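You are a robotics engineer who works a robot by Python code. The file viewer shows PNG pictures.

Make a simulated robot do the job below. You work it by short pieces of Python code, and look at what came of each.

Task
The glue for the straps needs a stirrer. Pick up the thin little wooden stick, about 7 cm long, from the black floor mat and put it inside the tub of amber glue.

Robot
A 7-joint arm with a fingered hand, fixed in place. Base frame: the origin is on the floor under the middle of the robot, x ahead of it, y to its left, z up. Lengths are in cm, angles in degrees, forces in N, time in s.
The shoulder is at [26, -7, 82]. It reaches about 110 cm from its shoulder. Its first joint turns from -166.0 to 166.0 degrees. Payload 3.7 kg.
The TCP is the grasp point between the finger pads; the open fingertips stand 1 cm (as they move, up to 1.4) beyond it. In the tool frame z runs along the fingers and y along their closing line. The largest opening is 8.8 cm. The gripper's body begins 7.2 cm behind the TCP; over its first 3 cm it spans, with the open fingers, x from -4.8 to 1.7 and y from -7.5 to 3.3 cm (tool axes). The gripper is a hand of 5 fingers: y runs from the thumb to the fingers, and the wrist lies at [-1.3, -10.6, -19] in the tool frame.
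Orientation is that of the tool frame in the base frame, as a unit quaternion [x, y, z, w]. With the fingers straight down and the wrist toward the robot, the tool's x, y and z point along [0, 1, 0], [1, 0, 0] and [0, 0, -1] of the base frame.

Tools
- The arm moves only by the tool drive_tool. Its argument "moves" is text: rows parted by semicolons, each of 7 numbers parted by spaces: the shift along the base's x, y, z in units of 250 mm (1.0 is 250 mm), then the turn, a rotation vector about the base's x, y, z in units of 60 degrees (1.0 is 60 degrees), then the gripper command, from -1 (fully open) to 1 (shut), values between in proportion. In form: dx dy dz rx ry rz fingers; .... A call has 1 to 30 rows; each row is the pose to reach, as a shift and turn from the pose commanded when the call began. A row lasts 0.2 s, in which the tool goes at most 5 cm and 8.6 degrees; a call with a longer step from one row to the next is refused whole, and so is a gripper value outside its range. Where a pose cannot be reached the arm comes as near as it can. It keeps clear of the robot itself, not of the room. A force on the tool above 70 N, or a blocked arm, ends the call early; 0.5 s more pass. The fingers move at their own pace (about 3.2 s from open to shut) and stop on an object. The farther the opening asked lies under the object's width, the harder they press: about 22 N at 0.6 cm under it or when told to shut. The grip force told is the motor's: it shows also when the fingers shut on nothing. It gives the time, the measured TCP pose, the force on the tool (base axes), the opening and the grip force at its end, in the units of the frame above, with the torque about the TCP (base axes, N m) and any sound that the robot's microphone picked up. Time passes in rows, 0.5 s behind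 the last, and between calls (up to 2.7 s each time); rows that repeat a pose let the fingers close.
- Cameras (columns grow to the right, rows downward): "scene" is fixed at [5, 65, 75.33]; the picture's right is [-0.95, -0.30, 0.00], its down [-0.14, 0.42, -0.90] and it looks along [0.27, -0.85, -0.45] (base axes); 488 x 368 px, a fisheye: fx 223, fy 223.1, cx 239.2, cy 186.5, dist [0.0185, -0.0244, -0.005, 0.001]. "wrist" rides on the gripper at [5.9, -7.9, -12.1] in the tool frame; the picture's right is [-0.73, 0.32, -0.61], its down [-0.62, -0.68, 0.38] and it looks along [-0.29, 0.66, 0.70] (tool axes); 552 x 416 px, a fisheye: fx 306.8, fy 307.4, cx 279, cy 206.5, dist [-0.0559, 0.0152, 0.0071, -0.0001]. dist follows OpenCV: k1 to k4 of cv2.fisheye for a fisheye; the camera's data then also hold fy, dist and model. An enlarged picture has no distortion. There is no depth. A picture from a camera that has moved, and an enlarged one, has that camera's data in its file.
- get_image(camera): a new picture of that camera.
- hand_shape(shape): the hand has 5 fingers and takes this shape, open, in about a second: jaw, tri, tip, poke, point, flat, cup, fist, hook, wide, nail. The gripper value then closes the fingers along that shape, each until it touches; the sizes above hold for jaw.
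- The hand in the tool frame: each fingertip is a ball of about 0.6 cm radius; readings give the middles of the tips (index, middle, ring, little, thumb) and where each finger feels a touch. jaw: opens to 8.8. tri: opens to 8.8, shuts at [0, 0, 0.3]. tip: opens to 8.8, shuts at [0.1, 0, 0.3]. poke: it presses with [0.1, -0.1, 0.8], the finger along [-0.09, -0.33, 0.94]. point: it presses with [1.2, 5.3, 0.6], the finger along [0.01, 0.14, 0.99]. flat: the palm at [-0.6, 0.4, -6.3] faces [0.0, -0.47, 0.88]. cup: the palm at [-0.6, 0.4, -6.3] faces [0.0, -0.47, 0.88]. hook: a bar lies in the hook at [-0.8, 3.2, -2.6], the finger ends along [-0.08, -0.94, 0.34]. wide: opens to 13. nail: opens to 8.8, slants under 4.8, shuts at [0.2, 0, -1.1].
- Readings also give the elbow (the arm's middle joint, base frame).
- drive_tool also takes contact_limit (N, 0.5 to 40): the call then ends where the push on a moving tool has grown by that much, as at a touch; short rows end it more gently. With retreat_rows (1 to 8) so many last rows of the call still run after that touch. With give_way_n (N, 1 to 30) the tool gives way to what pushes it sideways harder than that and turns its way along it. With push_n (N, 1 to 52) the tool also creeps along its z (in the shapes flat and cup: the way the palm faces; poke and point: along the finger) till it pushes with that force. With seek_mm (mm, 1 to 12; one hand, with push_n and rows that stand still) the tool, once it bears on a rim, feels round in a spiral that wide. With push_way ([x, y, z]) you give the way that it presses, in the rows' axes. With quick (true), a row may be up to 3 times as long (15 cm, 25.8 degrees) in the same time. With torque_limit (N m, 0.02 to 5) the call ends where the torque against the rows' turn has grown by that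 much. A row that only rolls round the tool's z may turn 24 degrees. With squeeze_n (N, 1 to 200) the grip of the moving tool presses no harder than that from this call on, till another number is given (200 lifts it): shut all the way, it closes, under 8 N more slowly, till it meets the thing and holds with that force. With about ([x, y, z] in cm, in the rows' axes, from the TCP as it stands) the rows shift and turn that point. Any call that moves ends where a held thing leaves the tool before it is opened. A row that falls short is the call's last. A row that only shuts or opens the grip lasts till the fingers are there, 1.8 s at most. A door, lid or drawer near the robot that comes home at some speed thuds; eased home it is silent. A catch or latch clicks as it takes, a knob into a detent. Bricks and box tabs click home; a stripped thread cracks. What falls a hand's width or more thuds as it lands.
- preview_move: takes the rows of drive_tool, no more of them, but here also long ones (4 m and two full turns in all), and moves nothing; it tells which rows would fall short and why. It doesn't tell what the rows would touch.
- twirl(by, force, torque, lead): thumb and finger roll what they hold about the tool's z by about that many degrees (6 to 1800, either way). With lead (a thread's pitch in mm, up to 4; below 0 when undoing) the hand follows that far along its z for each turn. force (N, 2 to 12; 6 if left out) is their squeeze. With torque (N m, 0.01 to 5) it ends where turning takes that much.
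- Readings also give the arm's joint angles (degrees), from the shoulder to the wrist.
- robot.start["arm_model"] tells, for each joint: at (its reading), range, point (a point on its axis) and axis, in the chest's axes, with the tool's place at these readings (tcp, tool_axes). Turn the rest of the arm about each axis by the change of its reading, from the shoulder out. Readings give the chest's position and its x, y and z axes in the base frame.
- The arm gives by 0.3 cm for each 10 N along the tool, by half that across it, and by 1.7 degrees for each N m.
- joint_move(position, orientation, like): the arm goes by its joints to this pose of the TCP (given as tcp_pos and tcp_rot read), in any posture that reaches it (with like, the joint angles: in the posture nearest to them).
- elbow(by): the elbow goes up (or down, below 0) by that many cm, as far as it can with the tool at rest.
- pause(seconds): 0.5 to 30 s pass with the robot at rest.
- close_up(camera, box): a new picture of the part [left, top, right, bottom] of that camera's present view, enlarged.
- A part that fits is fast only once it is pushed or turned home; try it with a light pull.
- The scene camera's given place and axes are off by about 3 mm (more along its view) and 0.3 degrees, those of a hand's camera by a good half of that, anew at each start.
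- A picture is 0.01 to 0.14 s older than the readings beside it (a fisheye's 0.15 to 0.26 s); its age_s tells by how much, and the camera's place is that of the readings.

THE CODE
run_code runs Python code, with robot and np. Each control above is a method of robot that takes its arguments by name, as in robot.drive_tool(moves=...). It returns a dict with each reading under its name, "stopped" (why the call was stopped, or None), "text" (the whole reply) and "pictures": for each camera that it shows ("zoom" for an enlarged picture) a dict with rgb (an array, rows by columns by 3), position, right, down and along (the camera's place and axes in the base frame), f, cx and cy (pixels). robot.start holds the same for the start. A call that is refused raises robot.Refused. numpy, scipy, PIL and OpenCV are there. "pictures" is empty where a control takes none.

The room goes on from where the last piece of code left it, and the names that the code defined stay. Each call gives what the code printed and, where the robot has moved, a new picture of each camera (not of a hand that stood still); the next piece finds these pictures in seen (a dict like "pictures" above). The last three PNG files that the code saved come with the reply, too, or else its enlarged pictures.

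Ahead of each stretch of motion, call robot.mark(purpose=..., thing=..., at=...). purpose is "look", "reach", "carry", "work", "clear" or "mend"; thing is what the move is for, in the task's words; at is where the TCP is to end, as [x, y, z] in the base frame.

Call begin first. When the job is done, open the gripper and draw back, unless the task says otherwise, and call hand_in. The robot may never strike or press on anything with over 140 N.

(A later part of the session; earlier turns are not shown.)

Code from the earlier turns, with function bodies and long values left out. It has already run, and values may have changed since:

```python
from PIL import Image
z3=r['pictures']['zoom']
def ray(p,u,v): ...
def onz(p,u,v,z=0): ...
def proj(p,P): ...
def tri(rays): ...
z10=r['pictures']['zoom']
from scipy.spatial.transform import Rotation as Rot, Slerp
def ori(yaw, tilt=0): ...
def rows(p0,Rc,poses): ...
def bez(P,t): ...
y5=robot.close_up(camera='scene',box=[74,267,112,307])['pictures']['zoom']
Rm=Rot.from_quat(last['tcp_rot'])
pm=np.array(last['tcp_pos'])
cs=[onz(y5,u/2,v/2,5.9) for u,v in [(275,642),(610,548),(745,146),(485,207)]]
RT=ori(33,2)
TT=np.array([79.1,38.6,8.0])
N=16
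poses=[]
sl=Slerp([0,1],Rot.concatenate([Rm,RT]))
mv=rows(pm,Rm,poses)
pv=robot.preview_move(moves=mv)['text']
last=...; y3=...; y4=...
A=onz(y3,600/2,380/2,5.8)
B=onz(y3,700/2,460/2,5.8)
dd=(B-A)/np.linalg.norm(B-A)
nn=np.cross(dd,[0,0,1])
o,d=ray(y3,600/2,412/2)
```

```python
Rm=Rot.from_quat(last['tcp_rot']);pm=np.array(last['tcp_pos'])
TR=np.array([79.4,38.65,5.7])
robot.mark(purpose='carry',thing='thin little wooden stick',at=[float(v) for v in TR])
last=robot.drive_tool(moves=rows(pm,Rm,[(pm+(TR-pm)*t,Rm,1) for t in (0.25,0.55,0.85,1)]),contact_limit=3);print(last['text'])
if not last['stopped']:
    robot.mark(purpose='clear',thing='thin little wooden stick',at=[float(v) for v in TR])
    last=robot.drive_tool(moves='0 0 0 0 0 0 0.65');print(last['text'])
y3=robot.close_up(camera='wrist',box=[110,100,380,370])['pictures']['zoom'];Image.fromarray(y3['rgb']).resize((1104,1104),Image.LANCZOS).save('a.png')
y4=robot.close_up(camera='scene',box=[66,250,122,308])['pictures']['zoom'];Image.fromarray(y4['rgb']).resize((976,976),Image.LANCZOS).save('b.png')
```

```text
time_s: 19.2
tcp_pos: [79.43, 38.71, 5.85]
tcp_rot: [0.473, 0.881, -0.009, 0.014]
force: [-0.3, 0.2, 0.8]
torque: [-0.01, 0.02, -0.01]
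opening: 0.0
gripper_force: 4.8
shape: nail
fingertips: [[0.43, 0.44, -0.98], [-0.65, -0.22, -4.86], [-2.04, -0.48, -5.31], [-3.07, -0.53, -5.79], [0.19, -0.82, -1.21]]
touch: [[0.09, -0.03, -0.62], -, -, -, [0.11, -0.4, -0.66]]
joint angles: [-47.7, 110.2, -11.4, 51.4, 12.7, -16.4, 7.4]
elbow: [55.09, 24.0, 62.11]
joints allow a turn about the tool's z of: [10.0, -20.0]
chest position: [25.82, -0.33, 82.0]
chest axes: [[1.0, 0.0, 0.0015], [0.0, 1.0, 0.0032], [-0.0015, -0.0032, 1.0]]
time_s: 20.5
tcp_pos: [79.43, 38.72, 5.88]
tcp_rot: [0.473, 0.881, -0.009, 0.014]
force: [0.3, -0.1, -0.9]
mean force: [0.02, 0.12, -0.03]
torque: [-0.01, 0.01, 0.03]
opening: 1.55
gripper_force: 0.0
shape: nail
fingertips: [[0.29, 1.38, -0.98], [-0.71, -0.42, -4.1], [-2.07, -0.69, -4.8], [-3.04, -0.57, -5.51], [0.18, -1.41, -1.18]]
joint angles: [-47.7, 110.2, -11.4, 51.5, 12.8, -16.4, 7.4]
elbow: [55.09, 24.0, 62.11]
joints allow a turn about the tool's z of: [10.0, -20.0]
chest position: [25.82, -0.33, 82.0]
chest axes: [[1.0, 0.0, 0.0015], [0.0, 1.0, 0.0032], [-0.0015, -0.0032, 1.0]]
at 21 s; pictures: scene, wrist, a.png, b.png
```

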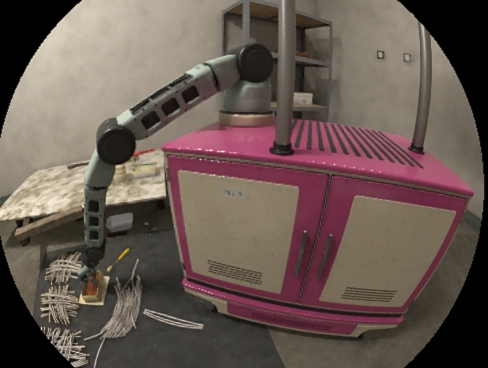

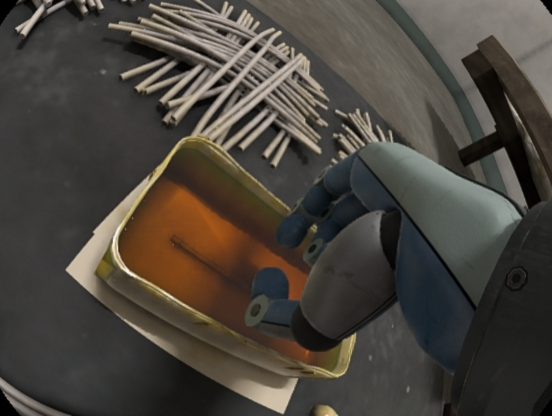

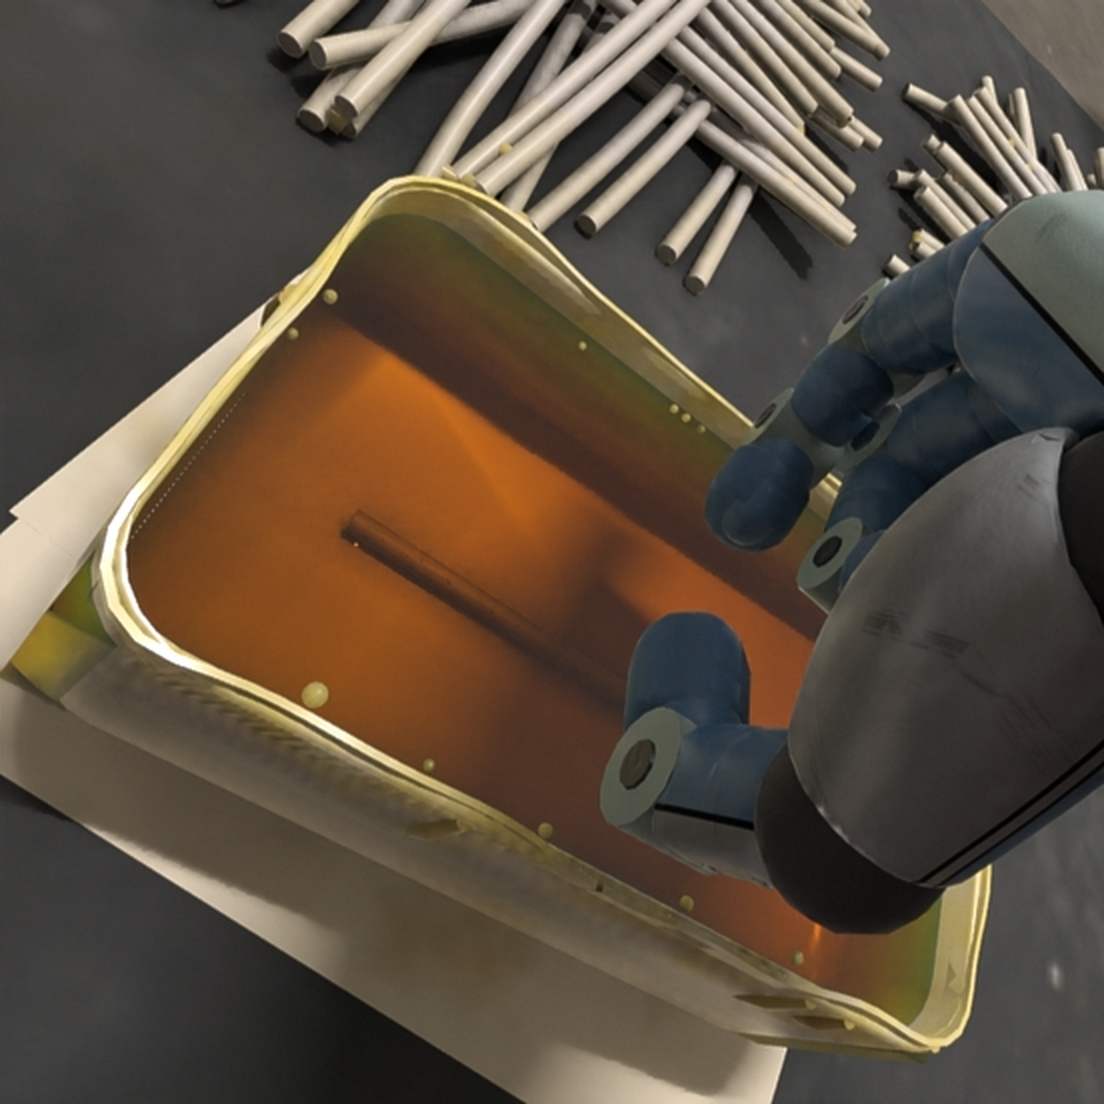

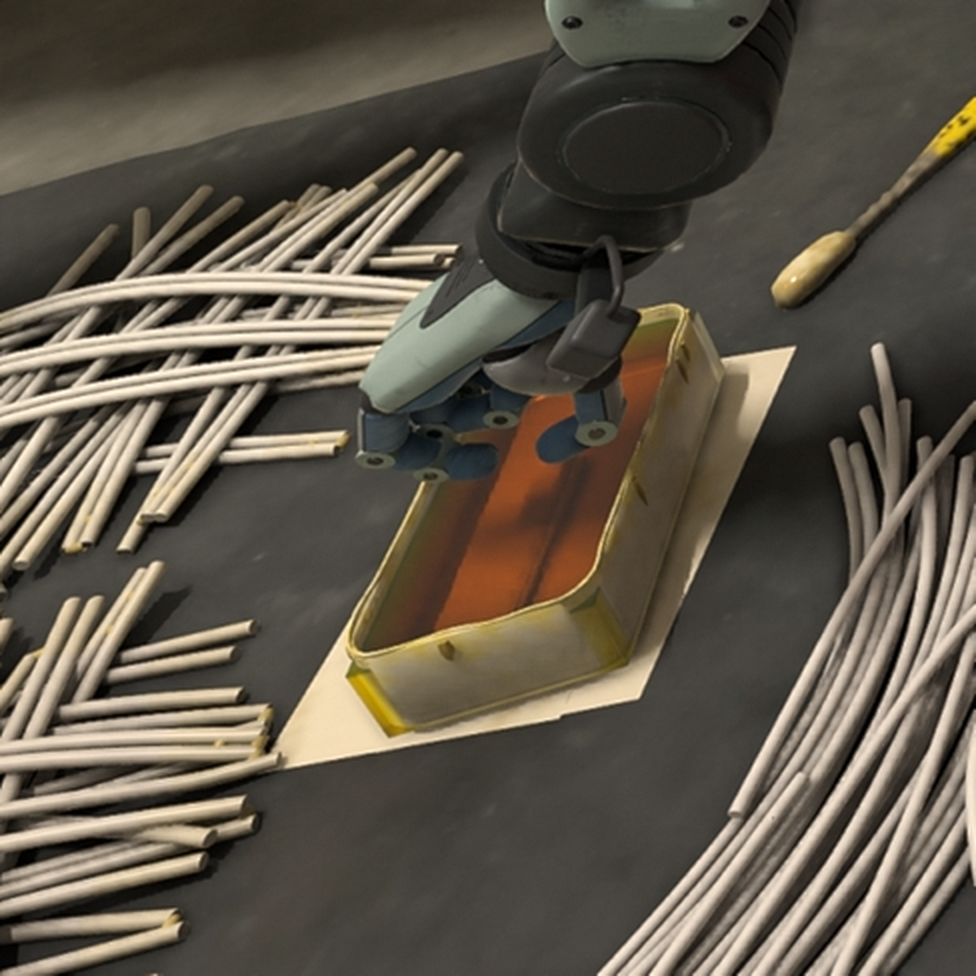

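```python
Rm=Rot.from_quat(last['tcp_rot']);pm=np.array(last['tcp_pos'])
TE=np.array([72,35,22.])
N=10;poses=[]
for i in range(1,N+1):
    x=i/N;t=0.6*x*x*(3-2*x)+0.4*x
    poses.append((bez([pm,pm+[0,0,10],TE],t),Rm,0.65 if i<2 else max(-1,0.65-1.65*(i-1)/7)))
mv=rows(pm,Rm,poses)
pv=robot.preview_move(moves=mv)['text'];print(pv)
if 'every row is in reach' in pv:
    robot.mark(purpose='clear',thing='tub of amber glue',at=[float(v) for v in TE])
    last=robot.drive_tool(moves=mv);print(last['text'])
    w=robot.get_image(camera='wrist')['pictures']['wrist'];c=proj(w,[79.2,38.4,3])
    y3=robot.close_up(camera='wrist',box=[int(c[0]-90),int(c[1]-90),int(c[0]+90),int(c[1]+90)])['pictures']['zoom'];Image.fromarray(y3['rgb']).resize((1104,1104),Image.LANCZOS).save('a.png')
    y4=robot.close_up(camera='scene',box=[60,250,140,310])['pictures']['zoom'];Image.fromarray(np.hstack([z3['rgb'],y4['rgb']])).save('b.png')
    y5=robot.close_up(camera='scene',box=[60,170,180,270])['pictures']['zoom'];Image.fromarray(np.hstack([z10['rgb'],y5['rgb']])).save('c.png')
```

```text
every row is in reach
fingertips at the last pose, as now bent (base frame): [[72.9, 36.1, 22.8], [71.9, 34.4, 25.8], [72.5, 33.1, 26.6], [72.9, 32.4, 27.2], [70.6, 34.5, 23.0]]
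time_s: 23.9
tcp_pos: [71.98, 35.07, 21.83]
tcp_rot: [0.473, 0.881, -0.009, 0.014]
force: [-0.5, -0.2, -1.0]
torque: [-0.06, 0.0, -0.02]
opening: 8.32
gripper_force: 0.0
shape: nail
fingertips: [[0.05, 4.91, 0.22], [-0.71, -0.42, -4.1], [-2.14, -0.66, -4.63], [-2.99, -0.7, -5.22], [0.02, -4.97, 0.12]]
joint angles: [-50.9, 85.5, -8.2, 93.6, 8.8, -33.7, 9.8]
elbow: [56.06, 28.99, 81.46]
joints allow a turn about the tool's z of: [40.0, -340.0]
chest position: [25.81, -0.33, 82.0]
chest axes: [[1.0, 0.0, 0.0015], [0.0, 1.0, 0.0032], [-0.0015, -0.0032, 1.0]]
at 24 s; pictures: scene, wrist, a.png, b.png, c.png
```

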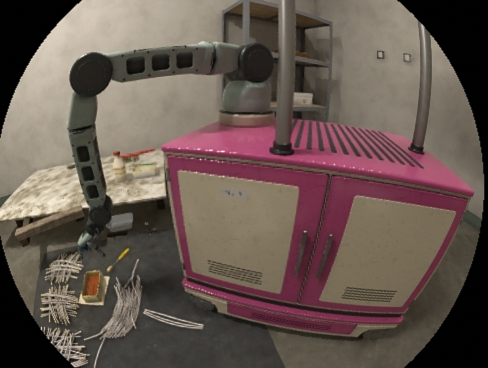

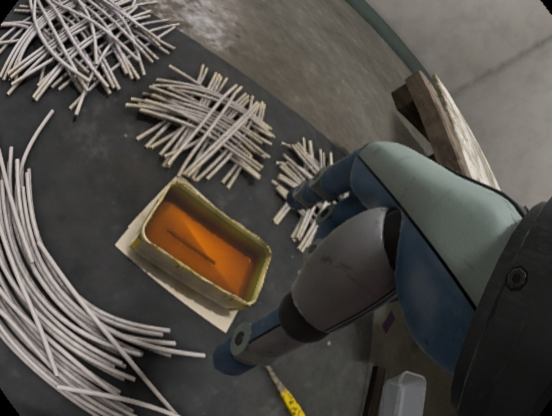

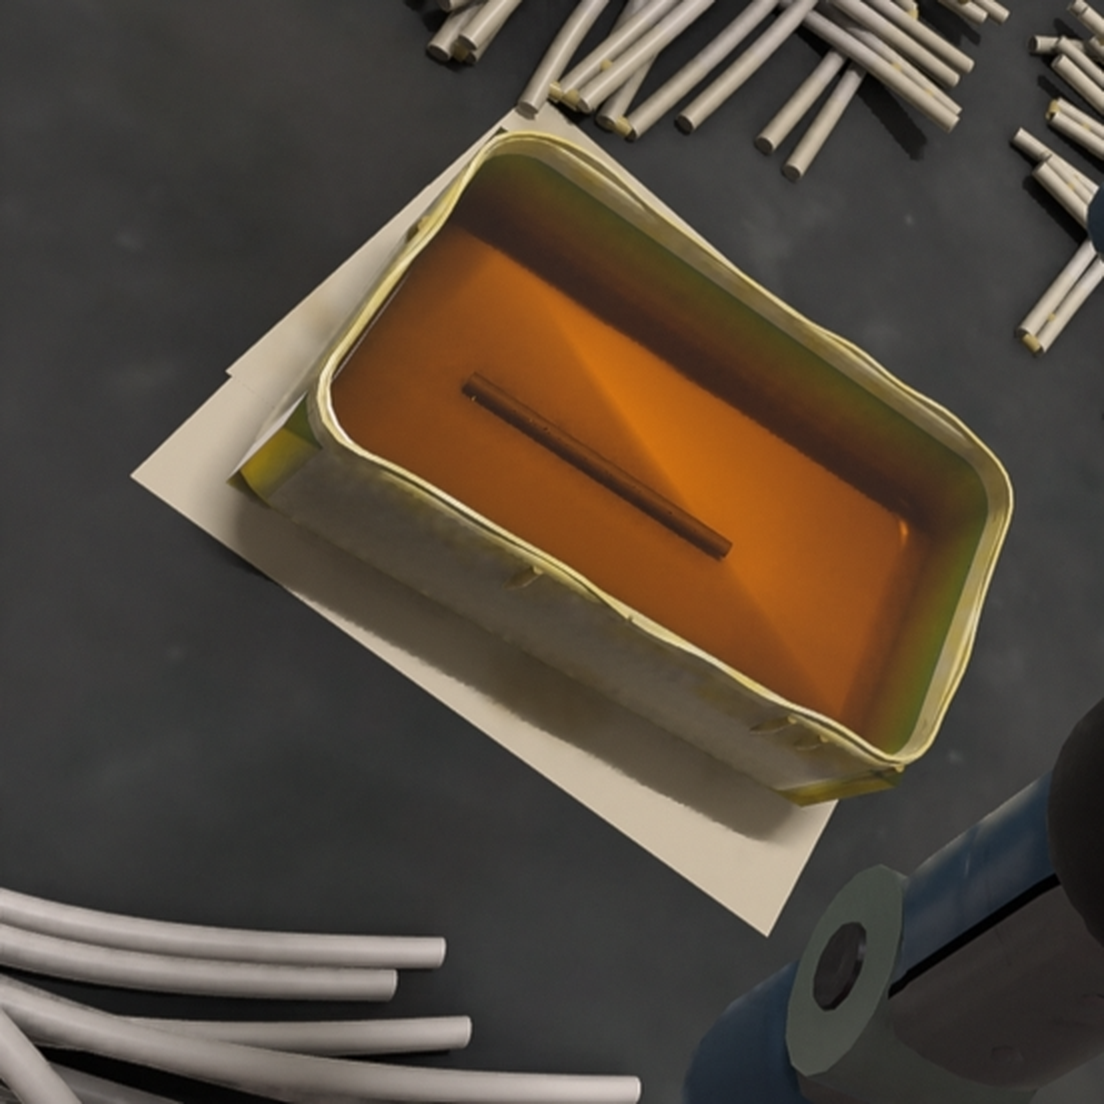

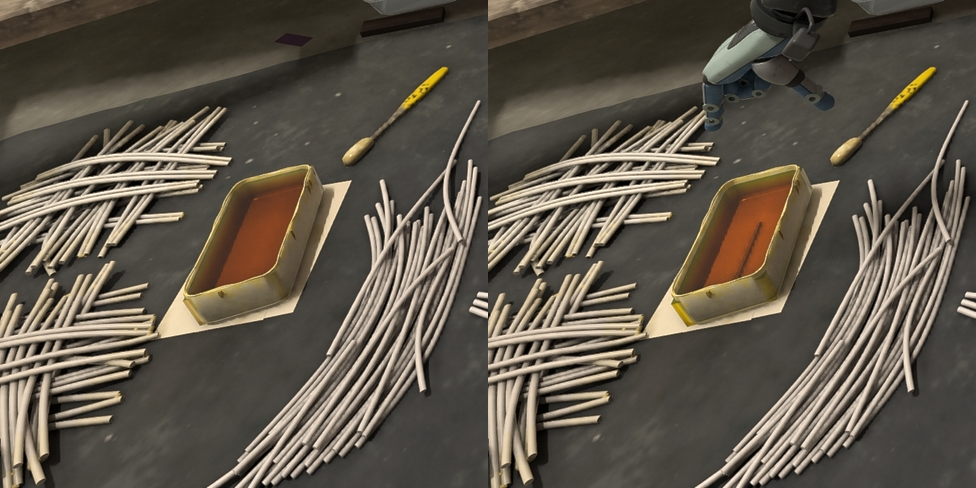

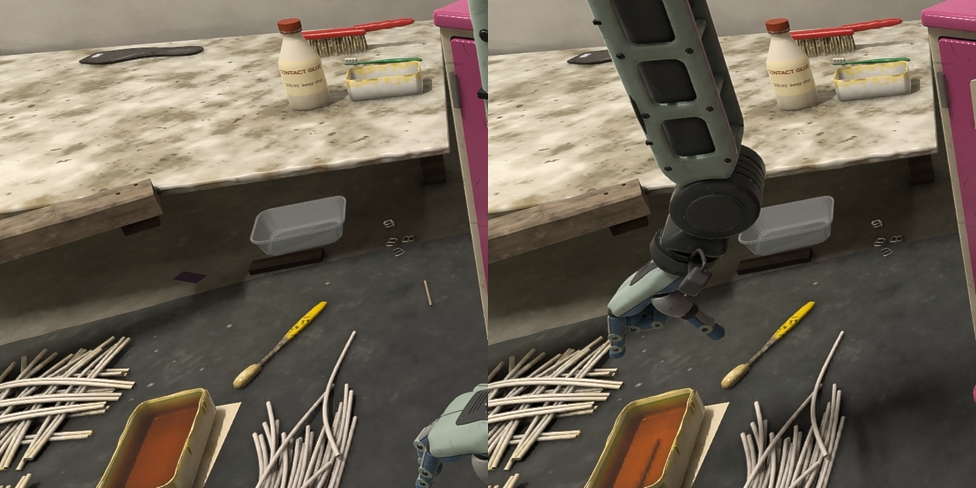

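Request:
hand_in()

```text
Handed in.
```

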